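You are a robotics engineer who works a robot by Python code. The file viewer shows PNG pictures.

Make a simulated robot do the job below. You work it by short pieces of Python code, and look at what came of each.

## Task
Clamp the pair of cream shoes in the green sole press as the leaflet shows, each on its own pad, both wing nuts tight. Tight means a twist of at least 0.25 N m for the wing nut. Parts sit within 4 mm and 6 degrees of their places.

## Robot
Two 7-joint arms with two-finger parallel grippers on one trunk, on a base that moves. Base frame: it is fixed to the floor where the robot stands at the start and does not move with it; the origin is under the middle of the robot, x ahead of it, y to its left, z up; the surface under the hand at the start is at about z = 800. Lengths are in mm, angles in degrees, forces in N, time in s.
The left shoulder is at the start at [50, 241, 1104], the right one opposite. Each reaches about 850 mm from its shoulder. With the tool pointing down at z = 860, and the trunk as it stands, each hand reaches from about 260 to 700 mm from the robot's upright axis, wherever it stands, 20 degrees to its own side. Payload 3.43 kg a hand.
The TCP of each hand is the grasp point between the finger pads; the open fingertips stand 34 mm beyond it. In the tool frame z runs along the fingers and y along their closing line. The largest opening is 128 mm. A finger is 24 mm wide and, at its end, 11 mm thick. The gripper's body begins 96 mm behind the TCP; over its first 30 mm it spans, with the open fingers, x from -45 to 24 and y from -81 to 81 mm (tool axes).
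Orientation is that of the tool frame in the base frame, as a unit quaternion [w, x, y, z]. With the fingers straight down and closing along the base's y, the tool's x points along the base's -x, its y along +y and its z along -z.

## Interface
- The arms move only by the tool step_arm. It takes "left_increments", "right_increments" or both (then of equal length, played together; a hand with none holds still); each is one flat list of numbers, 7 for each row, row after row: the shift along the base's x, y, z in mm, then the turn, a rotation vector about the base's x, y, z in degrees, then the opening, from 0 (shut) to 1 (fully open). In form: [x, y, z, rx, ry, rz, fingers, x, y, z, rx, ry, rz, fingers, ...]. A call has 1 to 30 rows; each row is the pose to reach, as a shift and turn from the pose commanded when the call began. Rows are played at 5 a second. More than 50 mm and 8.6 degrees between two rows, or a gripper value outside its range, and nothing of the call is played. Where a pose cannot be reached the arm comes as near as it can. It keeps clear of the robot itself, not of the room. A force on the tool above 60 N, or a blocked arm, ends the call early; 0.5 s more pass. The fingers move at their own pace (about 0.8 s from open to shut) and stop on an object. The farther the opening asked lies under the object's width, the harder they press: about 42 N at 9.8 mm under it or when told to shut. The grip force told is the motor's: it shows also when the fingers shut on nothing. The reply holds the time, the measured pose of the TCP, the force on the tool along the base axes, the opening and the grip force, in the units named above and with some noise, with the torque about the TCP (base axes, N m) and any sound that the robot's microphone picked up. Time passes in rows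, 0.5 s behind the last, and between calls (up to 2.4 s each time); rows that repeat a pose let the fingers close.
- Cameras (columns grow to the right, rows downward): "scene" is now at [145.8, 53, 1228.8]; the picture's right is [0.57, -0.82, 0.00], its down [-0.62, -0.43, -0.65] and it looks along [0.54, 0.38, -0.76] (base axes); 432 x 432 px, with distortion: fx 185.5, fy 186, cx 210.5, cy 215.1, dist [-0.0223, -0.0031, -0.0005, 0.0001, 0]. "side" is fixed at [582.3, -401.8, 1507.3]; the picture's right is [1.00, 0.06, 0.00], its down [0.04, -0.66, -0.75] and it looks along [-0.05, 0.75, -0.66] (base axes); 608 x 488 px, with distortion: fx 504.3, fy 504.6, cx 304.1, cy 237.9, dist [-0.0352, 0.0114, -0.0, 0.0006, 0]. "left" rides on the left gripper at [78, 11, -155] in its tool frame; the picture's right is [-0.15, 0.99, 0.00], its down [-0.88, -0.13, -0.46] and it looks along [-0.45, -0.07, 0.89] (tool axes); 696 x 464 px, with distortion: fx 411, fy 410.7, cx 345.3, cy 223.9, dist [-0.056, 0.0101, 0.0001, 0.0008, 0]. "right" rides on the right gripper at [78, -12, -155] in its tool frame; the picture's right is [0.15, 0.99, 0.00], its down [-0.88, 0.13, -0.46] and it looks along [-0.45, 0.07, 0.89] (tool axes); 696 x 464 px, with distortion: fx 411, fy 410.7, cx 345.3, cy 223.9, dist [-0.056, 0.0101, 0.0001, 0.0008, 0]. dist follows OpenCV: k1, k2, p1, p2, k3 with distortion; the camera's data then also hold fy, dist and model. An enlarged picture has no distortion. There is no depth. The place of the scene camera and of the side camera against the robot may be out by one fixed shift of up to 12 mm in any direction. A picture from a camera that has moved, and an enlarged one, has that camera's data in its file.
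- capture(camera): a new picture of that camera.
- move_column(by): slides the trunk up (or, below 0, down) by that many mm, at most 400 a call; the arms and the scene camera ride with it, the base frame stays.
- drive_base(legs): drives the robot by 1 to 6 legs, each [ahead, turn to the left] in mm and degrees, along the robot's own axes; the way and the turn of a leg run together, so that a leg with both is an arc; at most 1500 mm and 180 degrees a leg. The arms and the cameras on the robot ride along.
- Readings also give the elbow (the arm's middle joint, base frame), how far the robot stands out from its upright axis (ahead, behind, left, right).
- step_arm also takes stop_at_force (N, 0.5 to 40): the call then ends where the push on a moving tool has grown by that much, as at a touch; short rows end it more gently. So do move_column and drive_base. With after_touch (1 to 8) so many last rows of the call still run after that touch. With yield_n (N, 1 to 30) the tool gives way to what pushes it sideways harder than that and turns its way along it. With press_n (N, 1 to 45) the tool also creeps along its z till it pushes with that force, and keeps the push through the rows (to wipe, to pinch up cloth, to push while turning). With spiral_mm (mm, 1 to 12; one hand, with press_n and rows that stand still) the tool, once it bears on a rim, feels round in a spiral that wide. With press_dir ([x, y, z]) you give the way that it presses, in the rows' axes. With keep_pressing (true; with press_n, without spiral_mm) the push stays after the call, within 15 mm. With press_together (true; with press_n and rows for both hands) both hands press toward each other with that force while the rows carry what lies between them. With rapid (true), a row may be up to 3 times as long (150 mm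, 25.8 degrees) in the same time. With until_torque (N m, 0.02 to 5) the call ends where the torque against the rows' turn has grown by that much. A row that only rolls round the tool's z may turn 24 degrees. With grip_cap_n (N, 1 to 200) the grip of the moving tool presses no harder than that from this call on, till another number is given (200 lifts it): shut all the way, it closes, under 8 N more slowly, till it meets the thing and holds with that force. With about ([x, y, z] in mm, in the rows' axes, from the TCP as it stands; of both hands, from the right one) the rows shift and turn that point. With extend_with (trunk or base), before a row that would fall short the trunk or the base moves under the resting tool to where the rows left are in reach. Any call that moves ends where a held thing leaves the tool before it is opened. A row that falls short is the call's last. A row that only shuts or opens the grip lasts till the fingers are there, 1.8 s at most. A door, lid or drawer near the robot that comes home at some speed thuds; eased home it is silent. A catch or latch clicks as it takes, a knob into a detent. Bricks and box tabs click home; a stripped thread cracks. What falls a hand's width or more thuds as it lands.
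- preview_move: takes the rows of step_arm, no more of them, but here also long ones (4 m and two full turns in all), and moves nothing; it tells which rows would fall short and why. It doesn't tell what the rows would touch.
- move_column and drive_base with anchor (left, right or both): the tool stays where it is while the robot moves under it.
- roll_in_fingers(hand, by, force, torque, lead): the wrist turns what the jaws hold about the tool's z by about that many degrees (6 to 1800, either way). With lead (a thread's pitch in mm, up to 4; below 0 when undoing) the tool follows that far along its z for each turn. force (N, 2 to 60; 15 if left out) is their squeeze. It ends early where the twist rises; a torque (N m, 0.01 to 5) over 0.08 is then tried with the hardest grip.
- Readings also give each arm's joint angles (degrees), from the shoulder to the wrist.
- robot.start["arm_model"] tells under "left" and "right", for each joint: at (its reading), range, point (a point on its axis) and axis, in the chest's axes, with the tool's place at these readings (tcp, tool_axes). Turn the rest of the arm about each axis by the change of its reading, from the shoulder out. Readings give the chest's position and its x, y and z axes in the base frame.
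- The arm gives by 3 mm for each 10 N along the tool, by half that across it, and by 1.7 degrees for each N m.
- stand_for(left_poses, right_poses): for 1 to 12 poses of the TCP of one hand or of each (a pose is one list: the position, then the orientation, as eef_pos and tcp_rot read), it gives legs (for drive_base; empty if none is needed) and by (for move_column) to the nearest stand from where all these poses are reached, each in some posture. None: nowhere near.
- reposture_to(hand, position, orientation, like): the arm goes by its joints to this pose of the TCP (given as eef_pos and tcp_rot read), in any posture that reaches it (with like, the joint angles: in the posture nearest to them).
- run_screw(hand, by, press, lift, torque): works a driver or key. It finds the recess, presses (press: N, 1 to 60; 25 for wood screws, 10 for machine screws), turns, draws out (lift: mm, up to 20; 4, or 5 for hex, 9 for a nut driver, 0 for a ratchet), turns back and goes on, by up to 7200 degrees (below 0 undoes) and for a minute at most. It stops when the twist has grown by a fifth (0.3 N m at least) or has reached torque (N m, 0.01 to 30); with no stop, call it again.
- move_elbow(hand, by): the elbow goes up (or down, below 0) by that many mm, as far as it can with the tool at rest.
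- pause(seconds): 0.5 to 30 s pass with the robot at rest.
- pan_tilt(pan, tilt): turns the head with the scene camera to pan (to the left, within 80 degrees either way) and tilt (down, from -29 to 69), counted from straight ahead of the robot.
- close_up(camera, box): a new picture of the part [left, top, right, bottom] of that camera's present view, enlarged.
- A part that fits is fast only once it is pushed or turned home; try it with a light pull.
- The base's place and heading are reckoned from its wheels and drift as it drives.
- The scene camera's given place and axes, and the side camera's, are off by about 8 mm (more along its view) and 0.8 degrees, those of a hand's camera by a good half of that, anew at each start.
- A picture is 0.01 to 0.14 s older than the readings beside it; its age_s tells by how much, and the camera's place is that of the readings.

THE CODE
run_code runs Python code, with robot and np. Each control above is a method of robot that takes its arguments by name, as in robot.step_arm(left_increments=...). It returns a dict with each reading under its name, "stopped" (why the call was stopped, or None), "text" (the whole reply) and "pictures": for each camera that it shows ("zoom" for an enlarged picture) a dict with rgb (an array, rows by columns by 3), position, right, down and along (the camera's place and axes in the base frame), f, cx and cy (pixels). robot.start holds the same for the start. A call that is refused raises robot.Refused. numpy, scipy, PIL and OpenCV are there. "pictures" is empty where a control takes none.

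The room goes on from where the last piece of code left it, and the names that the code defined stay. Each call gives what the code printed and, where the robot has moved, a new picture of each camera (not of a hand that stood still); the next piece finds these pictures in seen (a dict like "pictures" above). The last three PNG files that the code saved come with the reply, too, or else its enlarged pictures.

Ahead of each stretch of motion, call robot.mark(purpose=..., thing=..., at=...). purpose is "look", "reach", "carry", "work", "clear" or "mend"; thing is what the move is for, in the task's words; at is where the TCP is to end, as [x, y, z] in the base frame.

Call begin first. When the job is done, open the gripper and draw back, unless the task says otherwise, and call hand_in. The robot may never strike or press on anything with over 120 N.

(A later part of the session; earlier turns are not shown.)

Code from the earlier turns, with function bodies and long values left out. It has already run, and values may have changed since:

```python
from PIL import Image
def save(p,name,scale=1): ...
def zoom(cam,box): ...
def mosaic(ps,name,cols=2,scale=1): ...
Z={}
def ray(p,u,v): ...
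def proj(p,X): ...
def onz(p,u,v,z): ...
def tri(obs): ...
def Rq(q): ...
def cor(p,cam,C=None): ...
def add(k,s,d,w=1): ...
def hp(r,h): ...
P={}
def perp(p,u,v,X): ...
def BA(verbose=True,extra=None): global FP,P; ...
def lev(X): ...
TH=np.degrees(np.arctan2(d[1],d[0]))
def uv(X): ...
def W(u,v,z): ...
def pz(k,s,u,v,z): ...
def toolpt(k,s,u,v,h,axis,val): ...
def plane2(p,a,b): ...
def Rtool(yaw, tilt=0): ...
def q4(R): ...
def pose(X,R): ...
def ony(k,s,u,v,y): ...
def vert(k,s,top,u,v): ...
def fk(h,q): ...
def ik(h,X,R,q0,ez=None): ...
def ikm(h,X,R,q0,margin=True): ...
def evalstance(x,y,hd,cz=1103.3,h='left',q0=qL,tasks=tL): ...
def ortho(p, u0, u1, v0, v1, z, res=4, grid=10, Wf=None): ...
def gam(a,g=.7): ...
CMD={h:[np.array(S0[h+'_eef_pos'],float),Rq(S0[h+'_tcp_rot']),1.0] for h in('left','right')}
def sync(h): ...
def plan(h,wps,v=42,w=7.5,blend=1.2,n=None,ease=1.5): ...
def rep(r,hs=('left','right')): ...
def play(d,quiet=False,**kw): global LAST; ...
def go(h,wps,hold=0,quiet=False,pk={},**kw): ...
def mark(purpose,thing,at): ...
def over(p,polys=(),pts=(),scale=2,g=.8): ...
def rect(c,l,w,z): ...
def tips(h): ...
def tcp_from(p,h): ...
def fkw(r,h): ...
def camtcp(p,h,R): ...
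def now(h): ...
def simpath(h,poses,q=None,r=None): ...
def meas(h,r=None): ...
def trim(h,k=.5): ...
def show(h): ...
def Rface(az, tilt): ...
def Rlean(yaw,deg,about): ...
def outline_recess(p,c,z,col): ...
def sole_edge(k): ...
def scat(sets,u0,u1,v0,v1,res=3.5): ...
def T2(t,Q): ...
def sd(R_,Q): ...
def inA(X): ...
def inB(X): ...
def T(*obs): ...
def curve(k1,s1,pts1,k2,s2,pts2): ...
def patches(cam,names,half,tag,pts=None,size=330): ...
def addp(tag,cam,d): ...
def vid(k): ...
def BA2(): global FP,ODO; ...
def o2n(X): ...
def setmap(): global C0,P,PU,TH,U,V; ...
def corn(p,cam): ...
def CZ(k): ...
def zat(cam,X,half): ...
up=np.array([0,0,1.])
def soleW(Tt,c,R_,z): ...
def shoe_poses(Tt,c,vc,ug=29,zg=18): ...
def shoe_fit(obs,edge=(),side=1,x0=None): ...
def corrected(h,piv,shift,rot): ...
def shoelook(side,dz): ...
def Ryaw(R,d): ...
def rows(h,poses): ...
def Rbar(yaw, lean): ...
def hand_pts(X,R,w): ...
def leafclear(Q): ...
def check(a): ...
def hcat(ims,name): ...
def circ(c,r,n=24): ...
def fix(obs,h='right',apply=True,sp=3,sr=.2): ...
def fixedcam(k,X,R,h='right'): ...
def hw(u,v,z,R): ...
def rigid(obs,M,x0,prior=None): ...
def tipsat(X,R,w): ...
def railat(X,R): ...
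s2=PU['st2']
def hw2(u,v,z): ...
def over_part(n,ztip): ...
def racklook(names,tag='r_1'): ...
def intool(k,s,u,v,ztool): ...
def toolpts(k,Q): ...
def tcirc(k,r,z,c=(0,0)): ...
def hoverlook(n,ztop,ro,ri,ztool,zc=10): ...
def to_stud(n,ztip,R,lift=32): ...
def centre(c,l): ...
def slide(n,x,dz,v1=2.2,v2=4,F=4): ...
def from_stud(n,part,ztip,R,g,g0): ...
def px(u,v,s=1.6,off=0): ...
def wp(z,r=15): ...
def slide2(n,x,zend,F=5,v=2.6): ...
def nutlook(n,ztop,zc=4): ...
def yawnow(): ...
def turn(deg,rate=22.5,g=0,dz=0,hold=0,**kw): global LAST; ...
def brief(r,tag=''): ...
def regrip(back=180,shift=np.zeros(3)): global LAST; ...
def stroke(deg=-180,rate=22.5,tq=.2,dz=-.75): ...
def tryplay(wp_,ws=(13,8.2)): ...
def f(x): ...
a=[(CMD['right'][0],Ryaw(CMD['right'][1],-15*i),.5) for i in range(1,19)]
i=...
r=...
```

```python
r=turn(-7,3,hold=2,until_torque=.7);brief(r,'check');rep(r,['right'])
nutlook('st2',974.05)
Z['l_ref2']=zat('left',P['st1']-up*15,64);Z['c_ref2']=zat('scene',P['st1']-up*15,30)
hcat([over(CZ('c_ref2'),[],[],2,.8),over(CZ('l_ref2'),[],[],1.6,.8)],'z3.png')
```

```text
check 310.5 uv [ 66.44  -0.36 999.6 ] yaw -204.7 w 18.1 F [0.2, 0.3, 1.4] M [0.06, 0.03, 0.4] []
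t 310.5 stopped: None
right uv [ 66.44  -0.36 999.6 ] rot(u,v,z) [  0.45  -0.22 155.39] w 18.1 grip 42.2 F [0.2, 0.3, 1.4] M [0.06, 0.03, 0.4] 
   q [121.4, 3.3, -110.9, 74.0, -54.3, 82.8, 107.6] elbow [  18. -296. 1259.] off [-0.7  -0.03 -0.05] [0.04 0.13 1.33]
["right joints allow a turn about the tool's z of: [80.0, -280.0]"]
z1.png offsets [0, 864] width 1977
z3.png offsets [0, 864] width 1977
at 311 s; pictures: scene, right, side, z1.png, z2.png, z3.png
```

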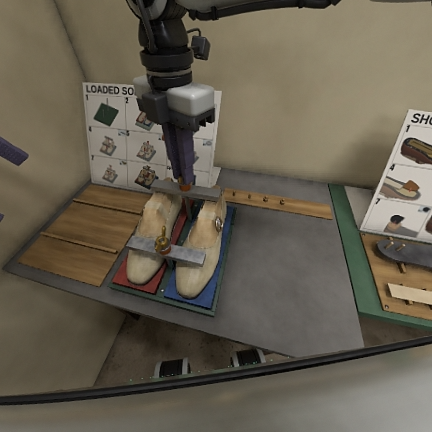

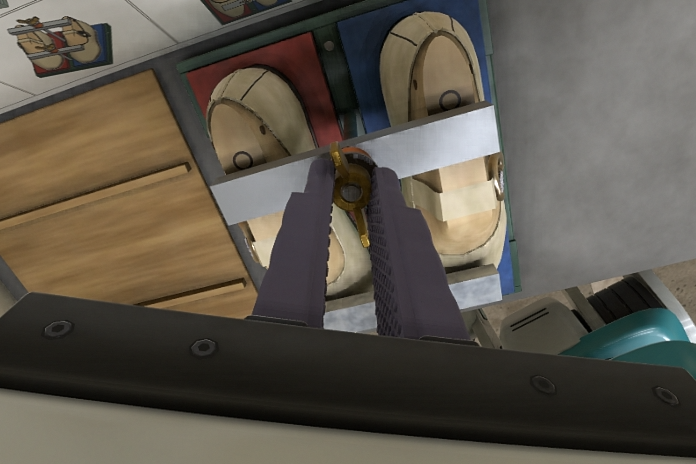

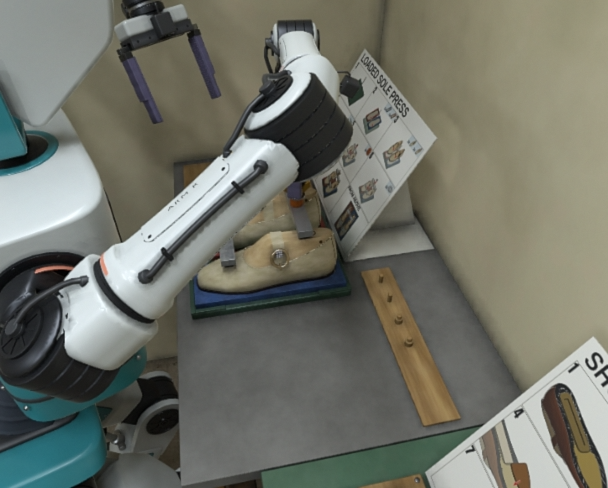

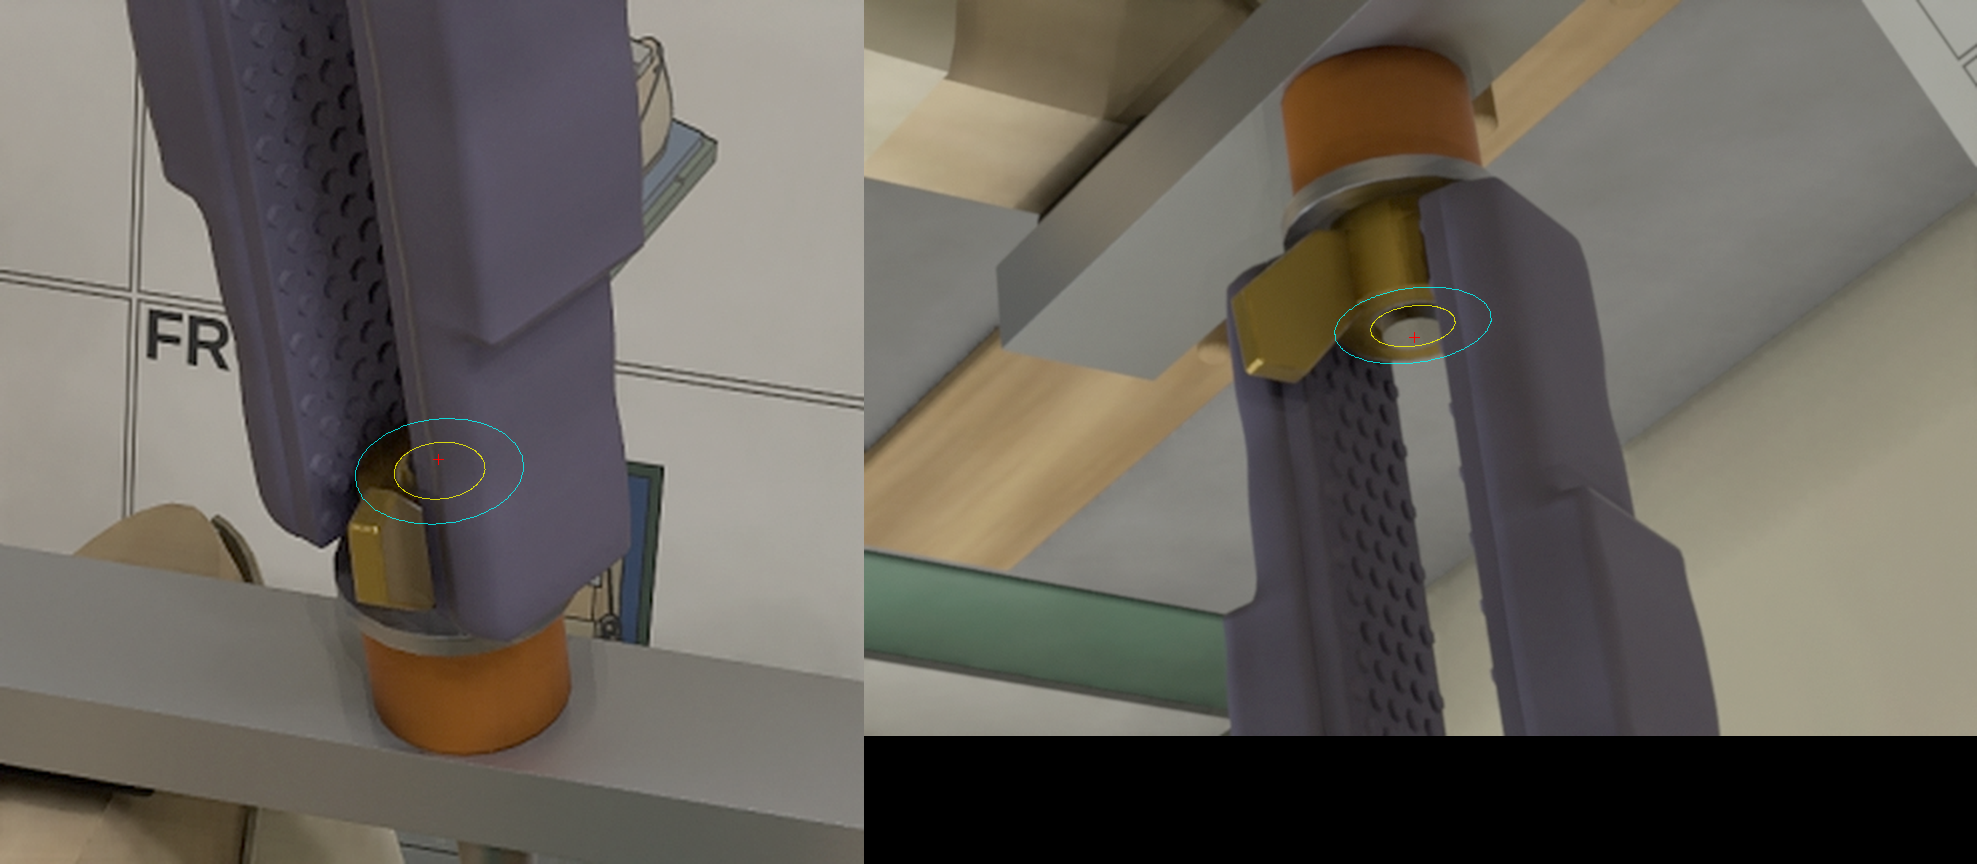

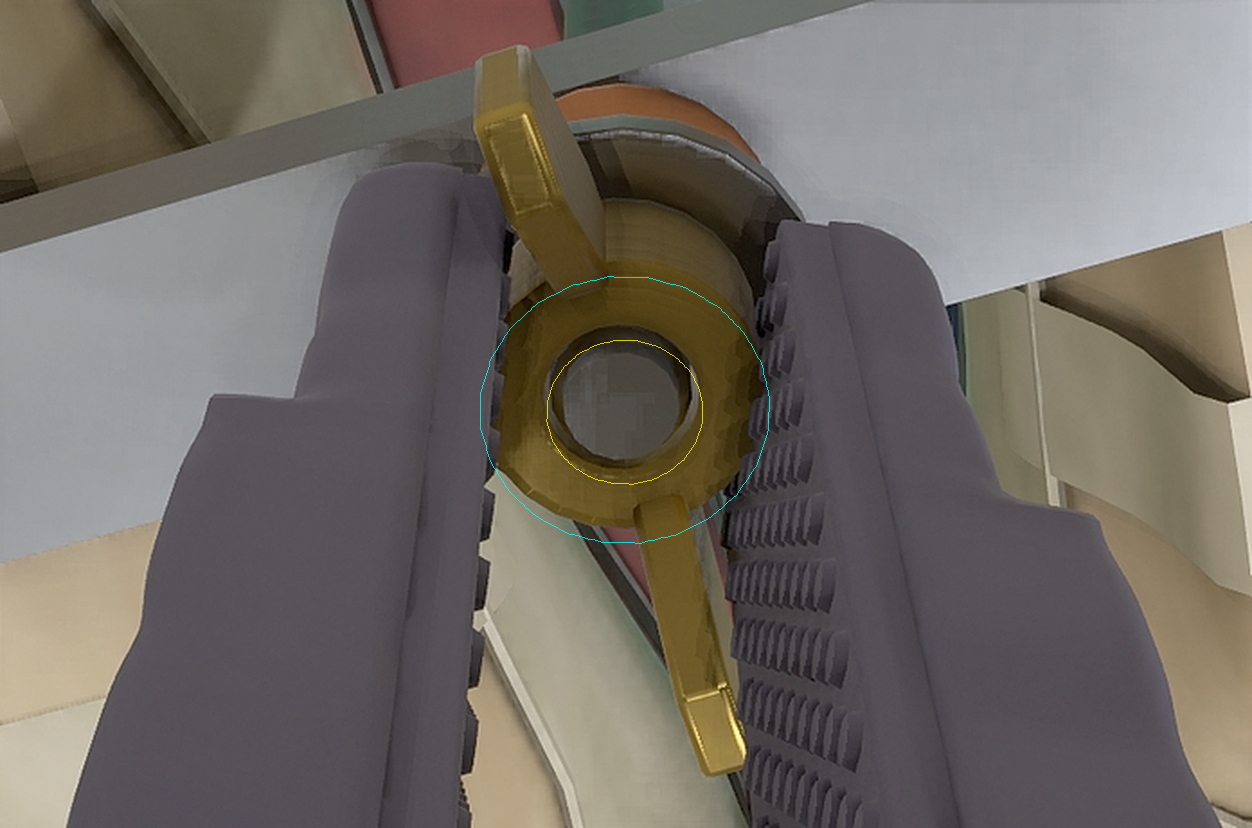

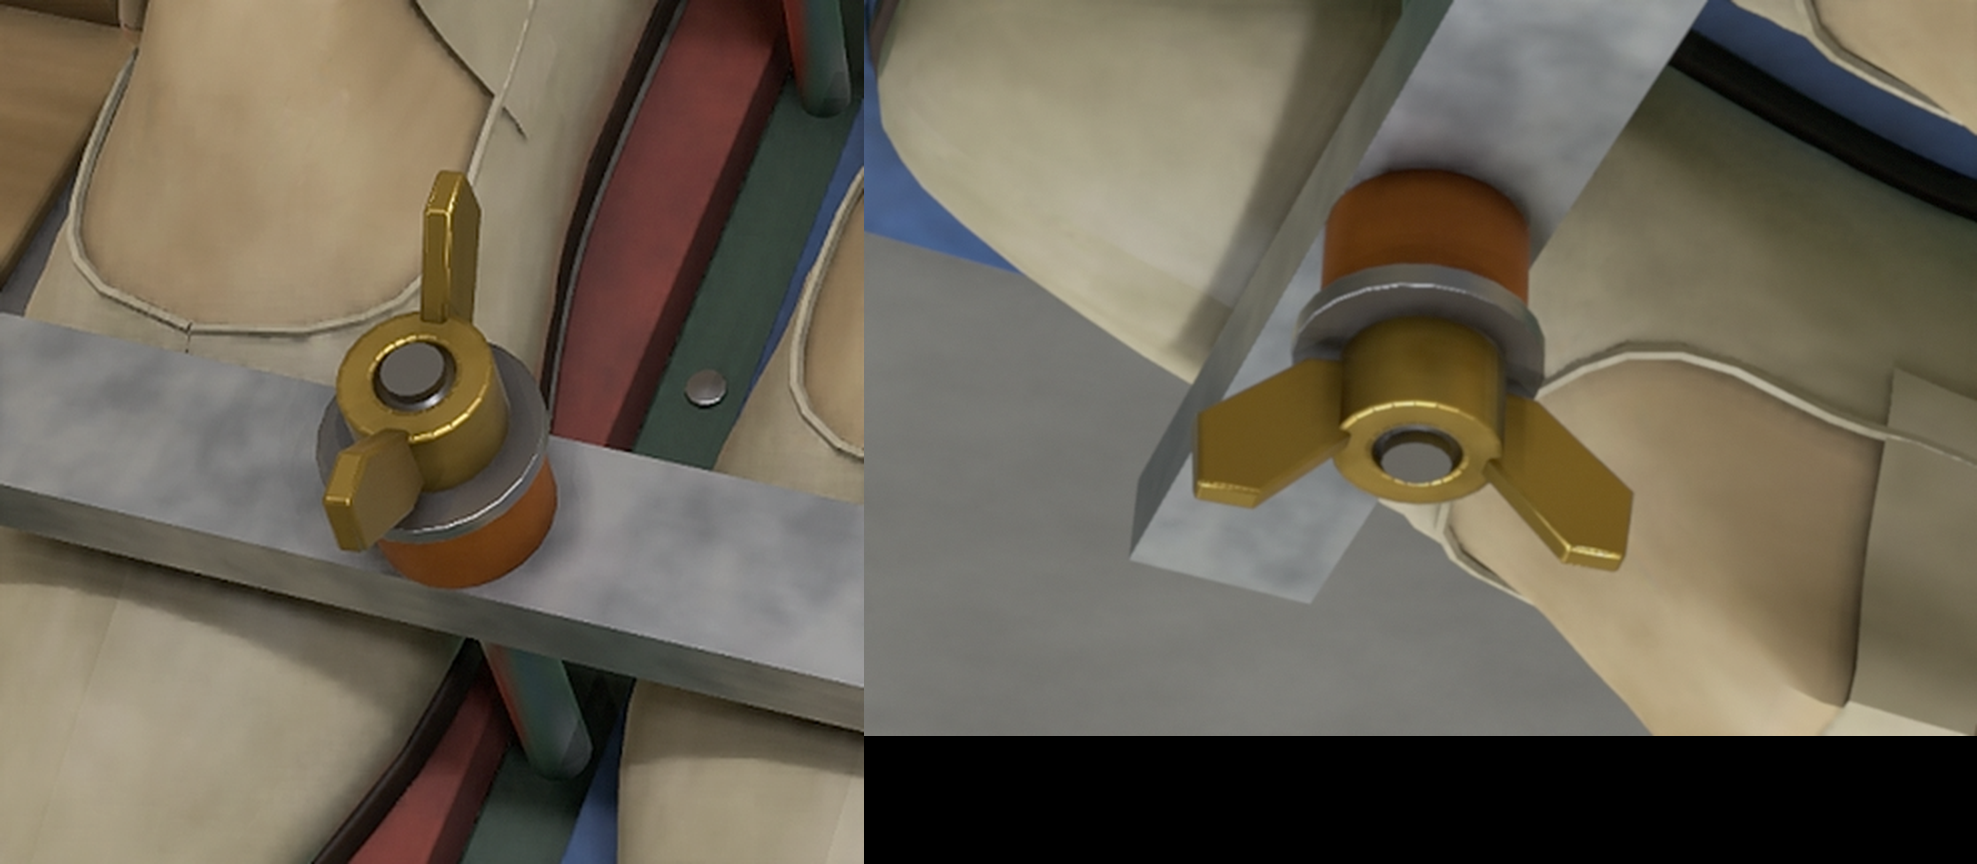

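```python
c=uv(CMD['right'][0]);end=W(30,-170,1085)
mark('clear','wing nut',end)
go('right',[(None,None,.4)],quiet=True,pk=dict(n=1))
wp_=[(W(c[0],c[1],1045),None,.5,22),(W(50,-80,1078),Rtool(TH-165),.8,36),(end,Rtool(TH-125),1,32)]
tryplay(wp_,(7.5,))
Z['c_e']=zat('scene',W(0,0,880),80);Z['l_e']=zat('left',W(0,0,890),230)
Image.fromarray(over(CZ('c_e'),[],[],2.6,.8)).save('z1.png');Image.fromarray(over(CZ('l_e'),[],[],1.8,.8)).save('z2.png')
Z['r_e']=robot.capture(camera='right')['pictures']['right']
```

```text
15 rows
leaflet 135 wall 177.1 lowest 973.5
t 315.0 stopped: None
right uv [  30.44 -169.98 1082.5 ] rot(u,v,z) [   0.18    0.26 -124.54] w 126.4 grip 0.0 F [-0.4, -0.5, -0.2] M [0.01, 0.01, -0.01] 
   q [125.7, 35.0, -93.0, 104.3, -57.3, 99.1, 36.4] elbow [  23. -465. 1260.] off [ 0.42  0.14 -2.5 ] [0.25 0.04 0.46]
["right joints allow a turn about the tool's z of: [170.0, -210.0]"]
at 315 s; pictures: scene, right, side, z1.png, z2.png
```

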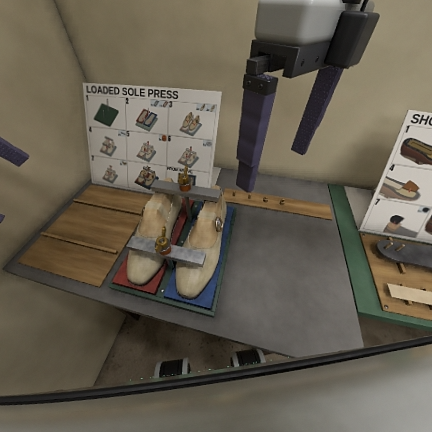

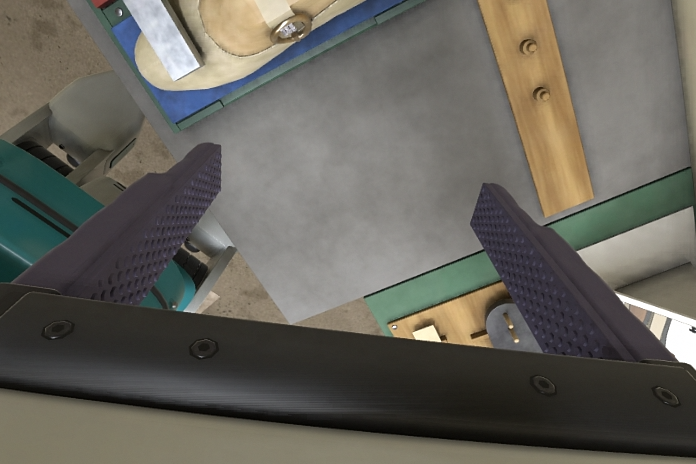

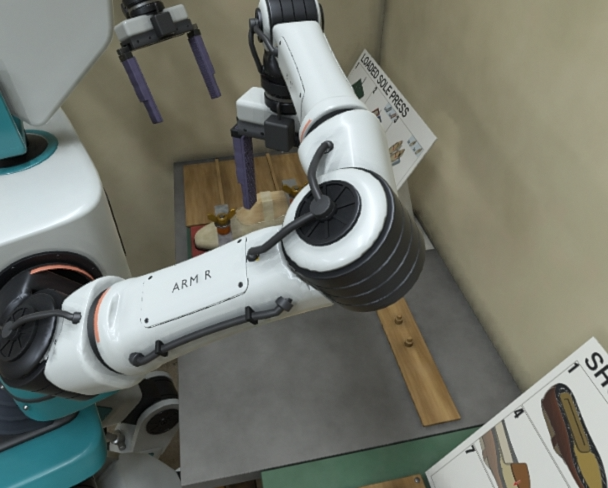

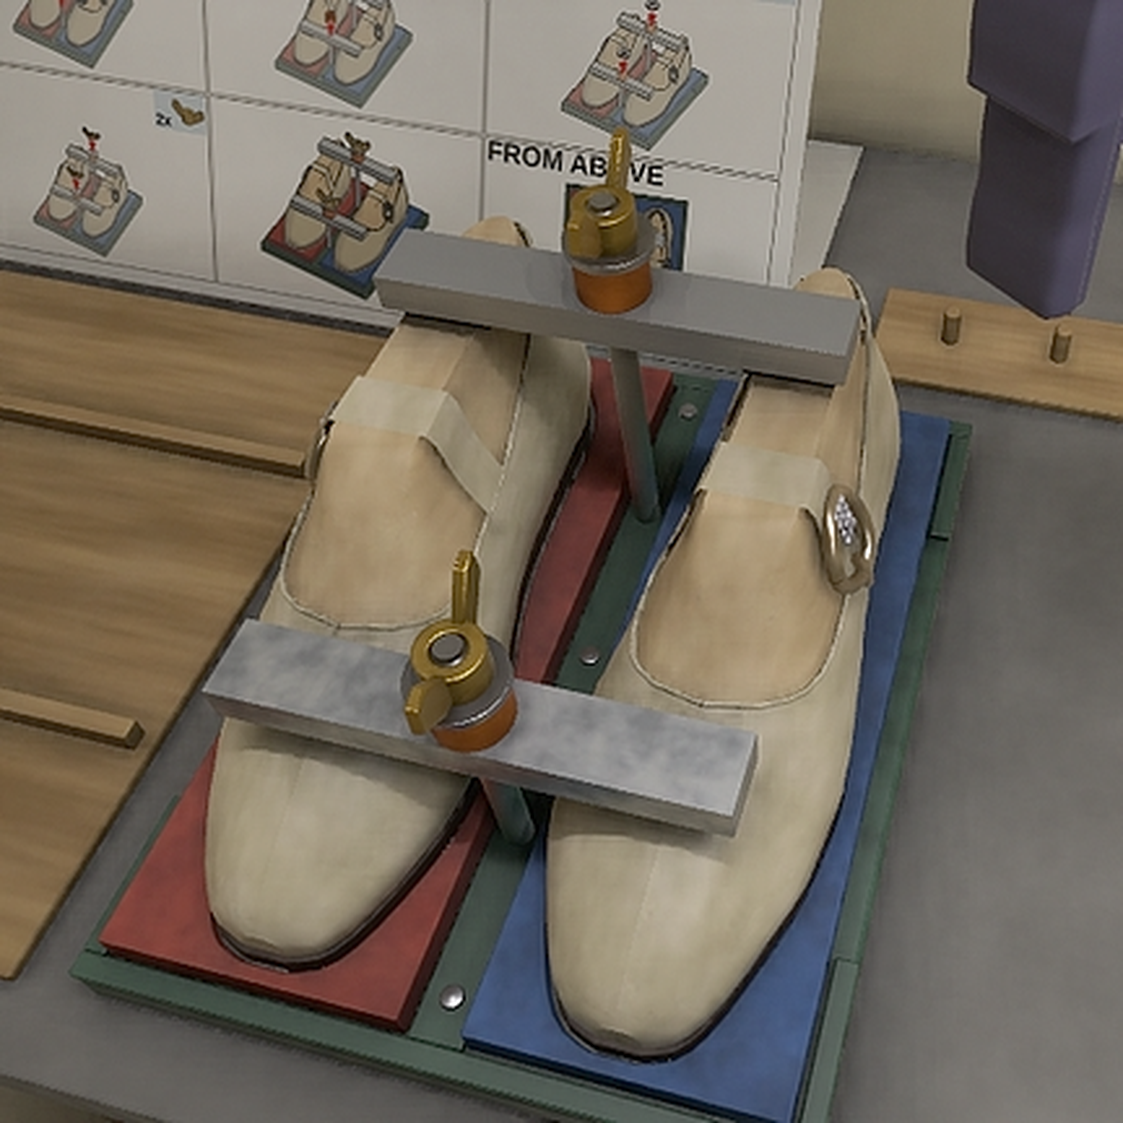

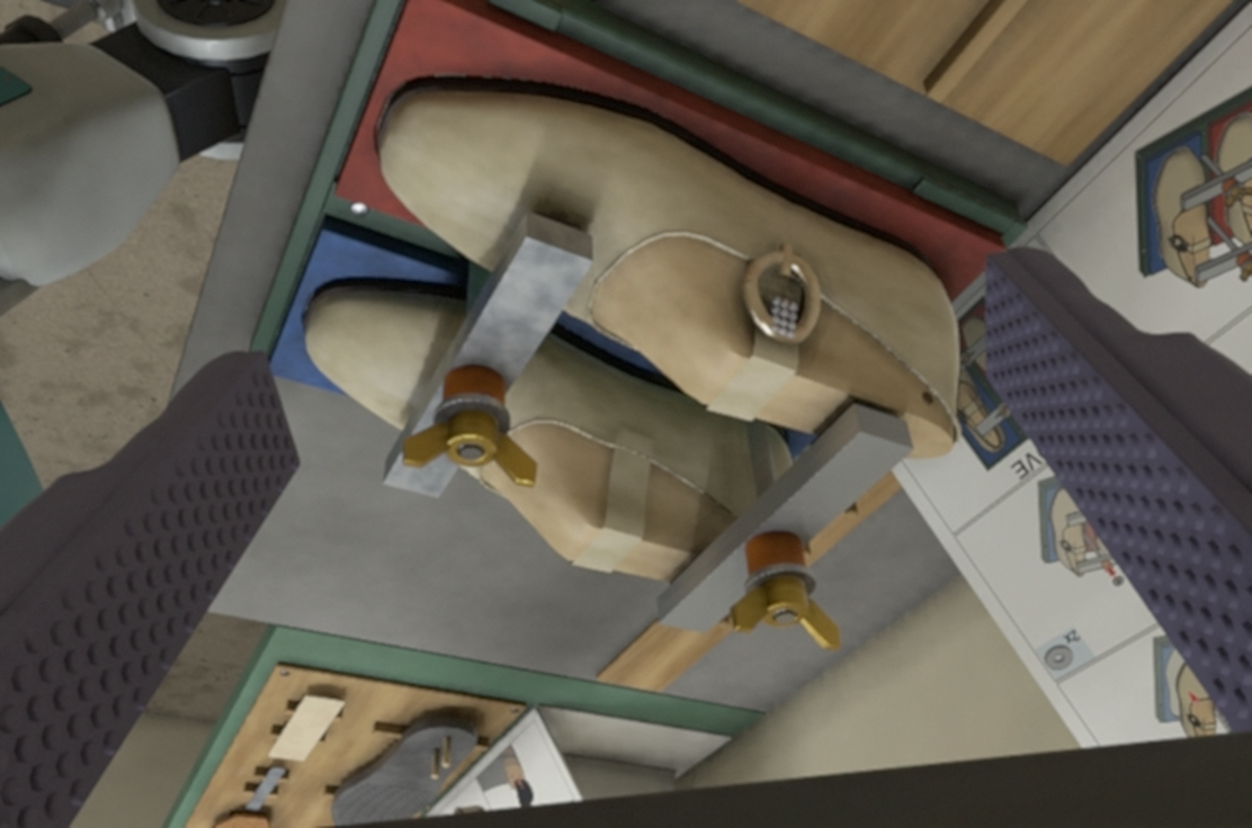

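```python
def tri_(c,l): 
    X,e=T(('c_e',2.6,*c),('l_e',1.8,*l));return uv(X),e
for nm,pairs in [('toe',[((203,690),(527,237)),((744,815),(387,483)),((248,620),(591,259)),((757,735),(437,497))]),('heel',[((376,277),(861,431)),((846,360),(660,620)),((402,231),(912,451))])]:
    q=[tri_(*p) for p in pairs]
    for a in q: print(nm,a)
    d=q[0][0]-q[1][0];print(nm,'yaw %.1f tilt %.1f'%(np.degrees(np.arctan2(d[0],d[1])),np.degrees(np.arctan2(d[2],d[1]))))
z=zoom('scene',[80,80,226,200]);Image.fromarray(z['rgb']).resize((z['rgb'].shape[1]*3,z['rgb'].shape[0]*3),Image.LANCZOS).save('z1.png')
```

```text
toe (array([-81.85,  79.63, 897.9 ]), [0.7, 0.7])
toe (array([-80.29, -82.84, 895.03]), [0.3, 0.3])
toe (array([-56.76,  79.41, 897.27]), [1.0, 1.0])
toe (array([-57.38, -80.52, 897.8 ]), [0.3, 0.3])
toe yaw -0.5 tilt 1.0
heel (array([ 55.2 ,  79.12, 938.83]), [0.6, 0.6])
heel (array([ 56.2 , -80.56, 937.31]), [0.0, 0.0])
heel (array([ 78.24,  79.78, 940.81]), [0.2, 0.2])
heel yaw -0.4 tilt 0.5
at 315 s; pictures: z1.png
```

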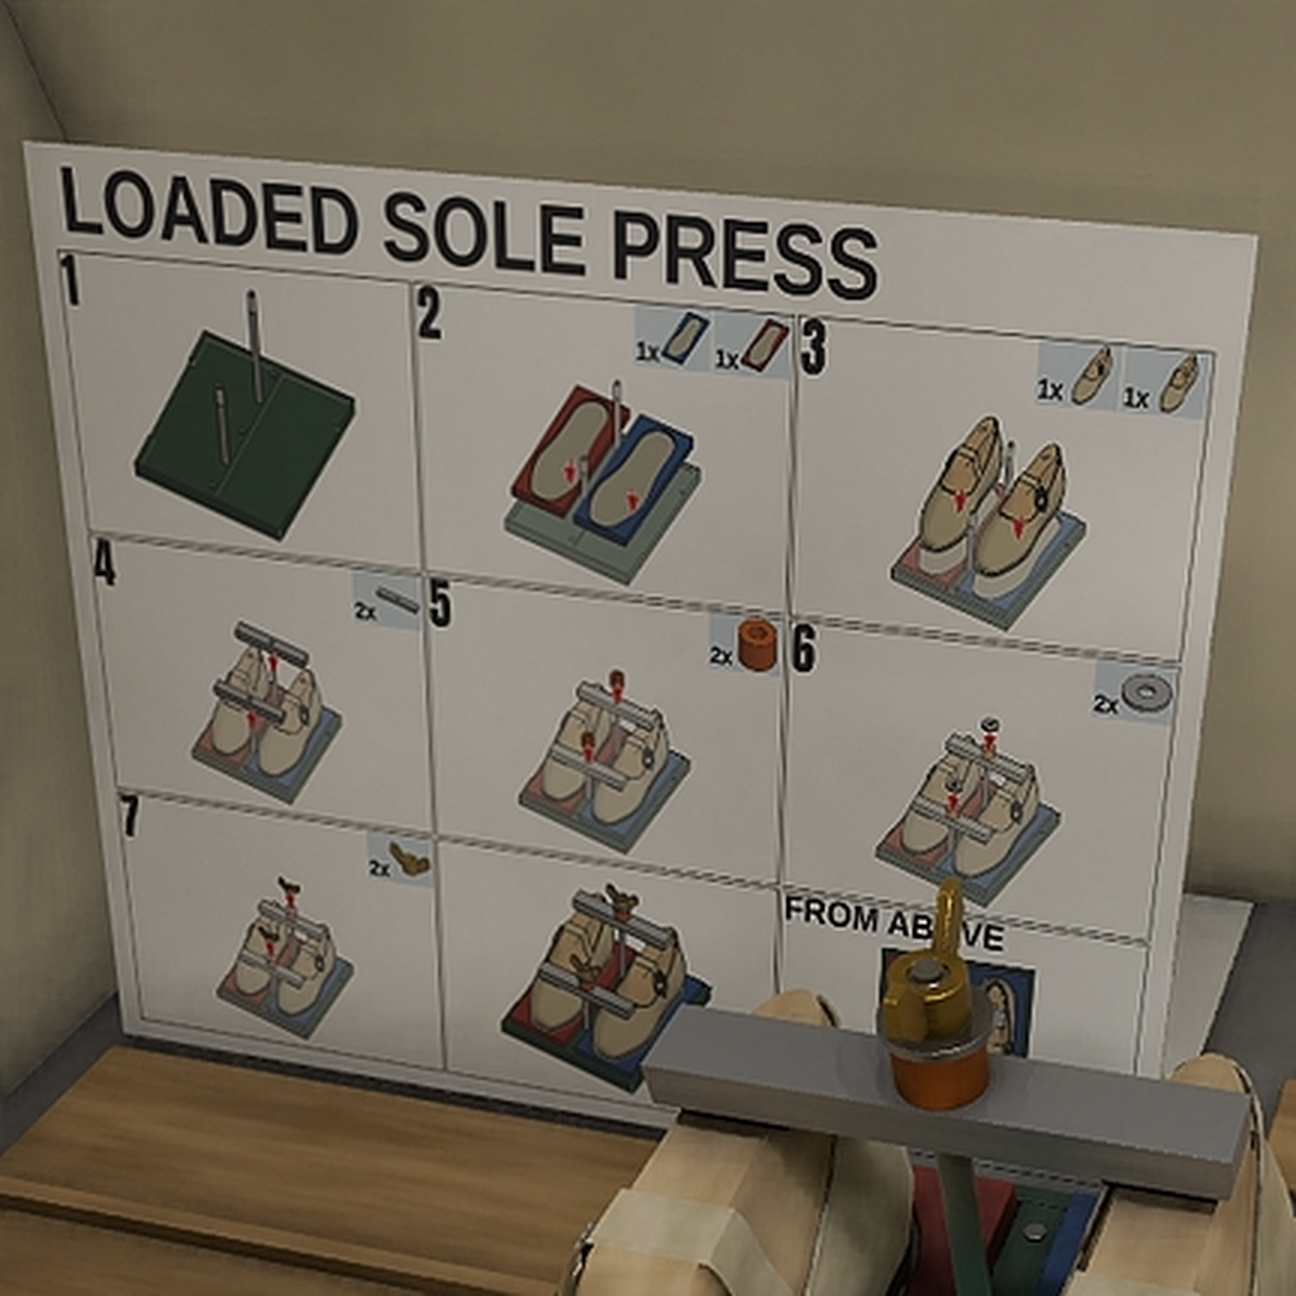

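Request:
hand_in()

```text
Handed in.
```

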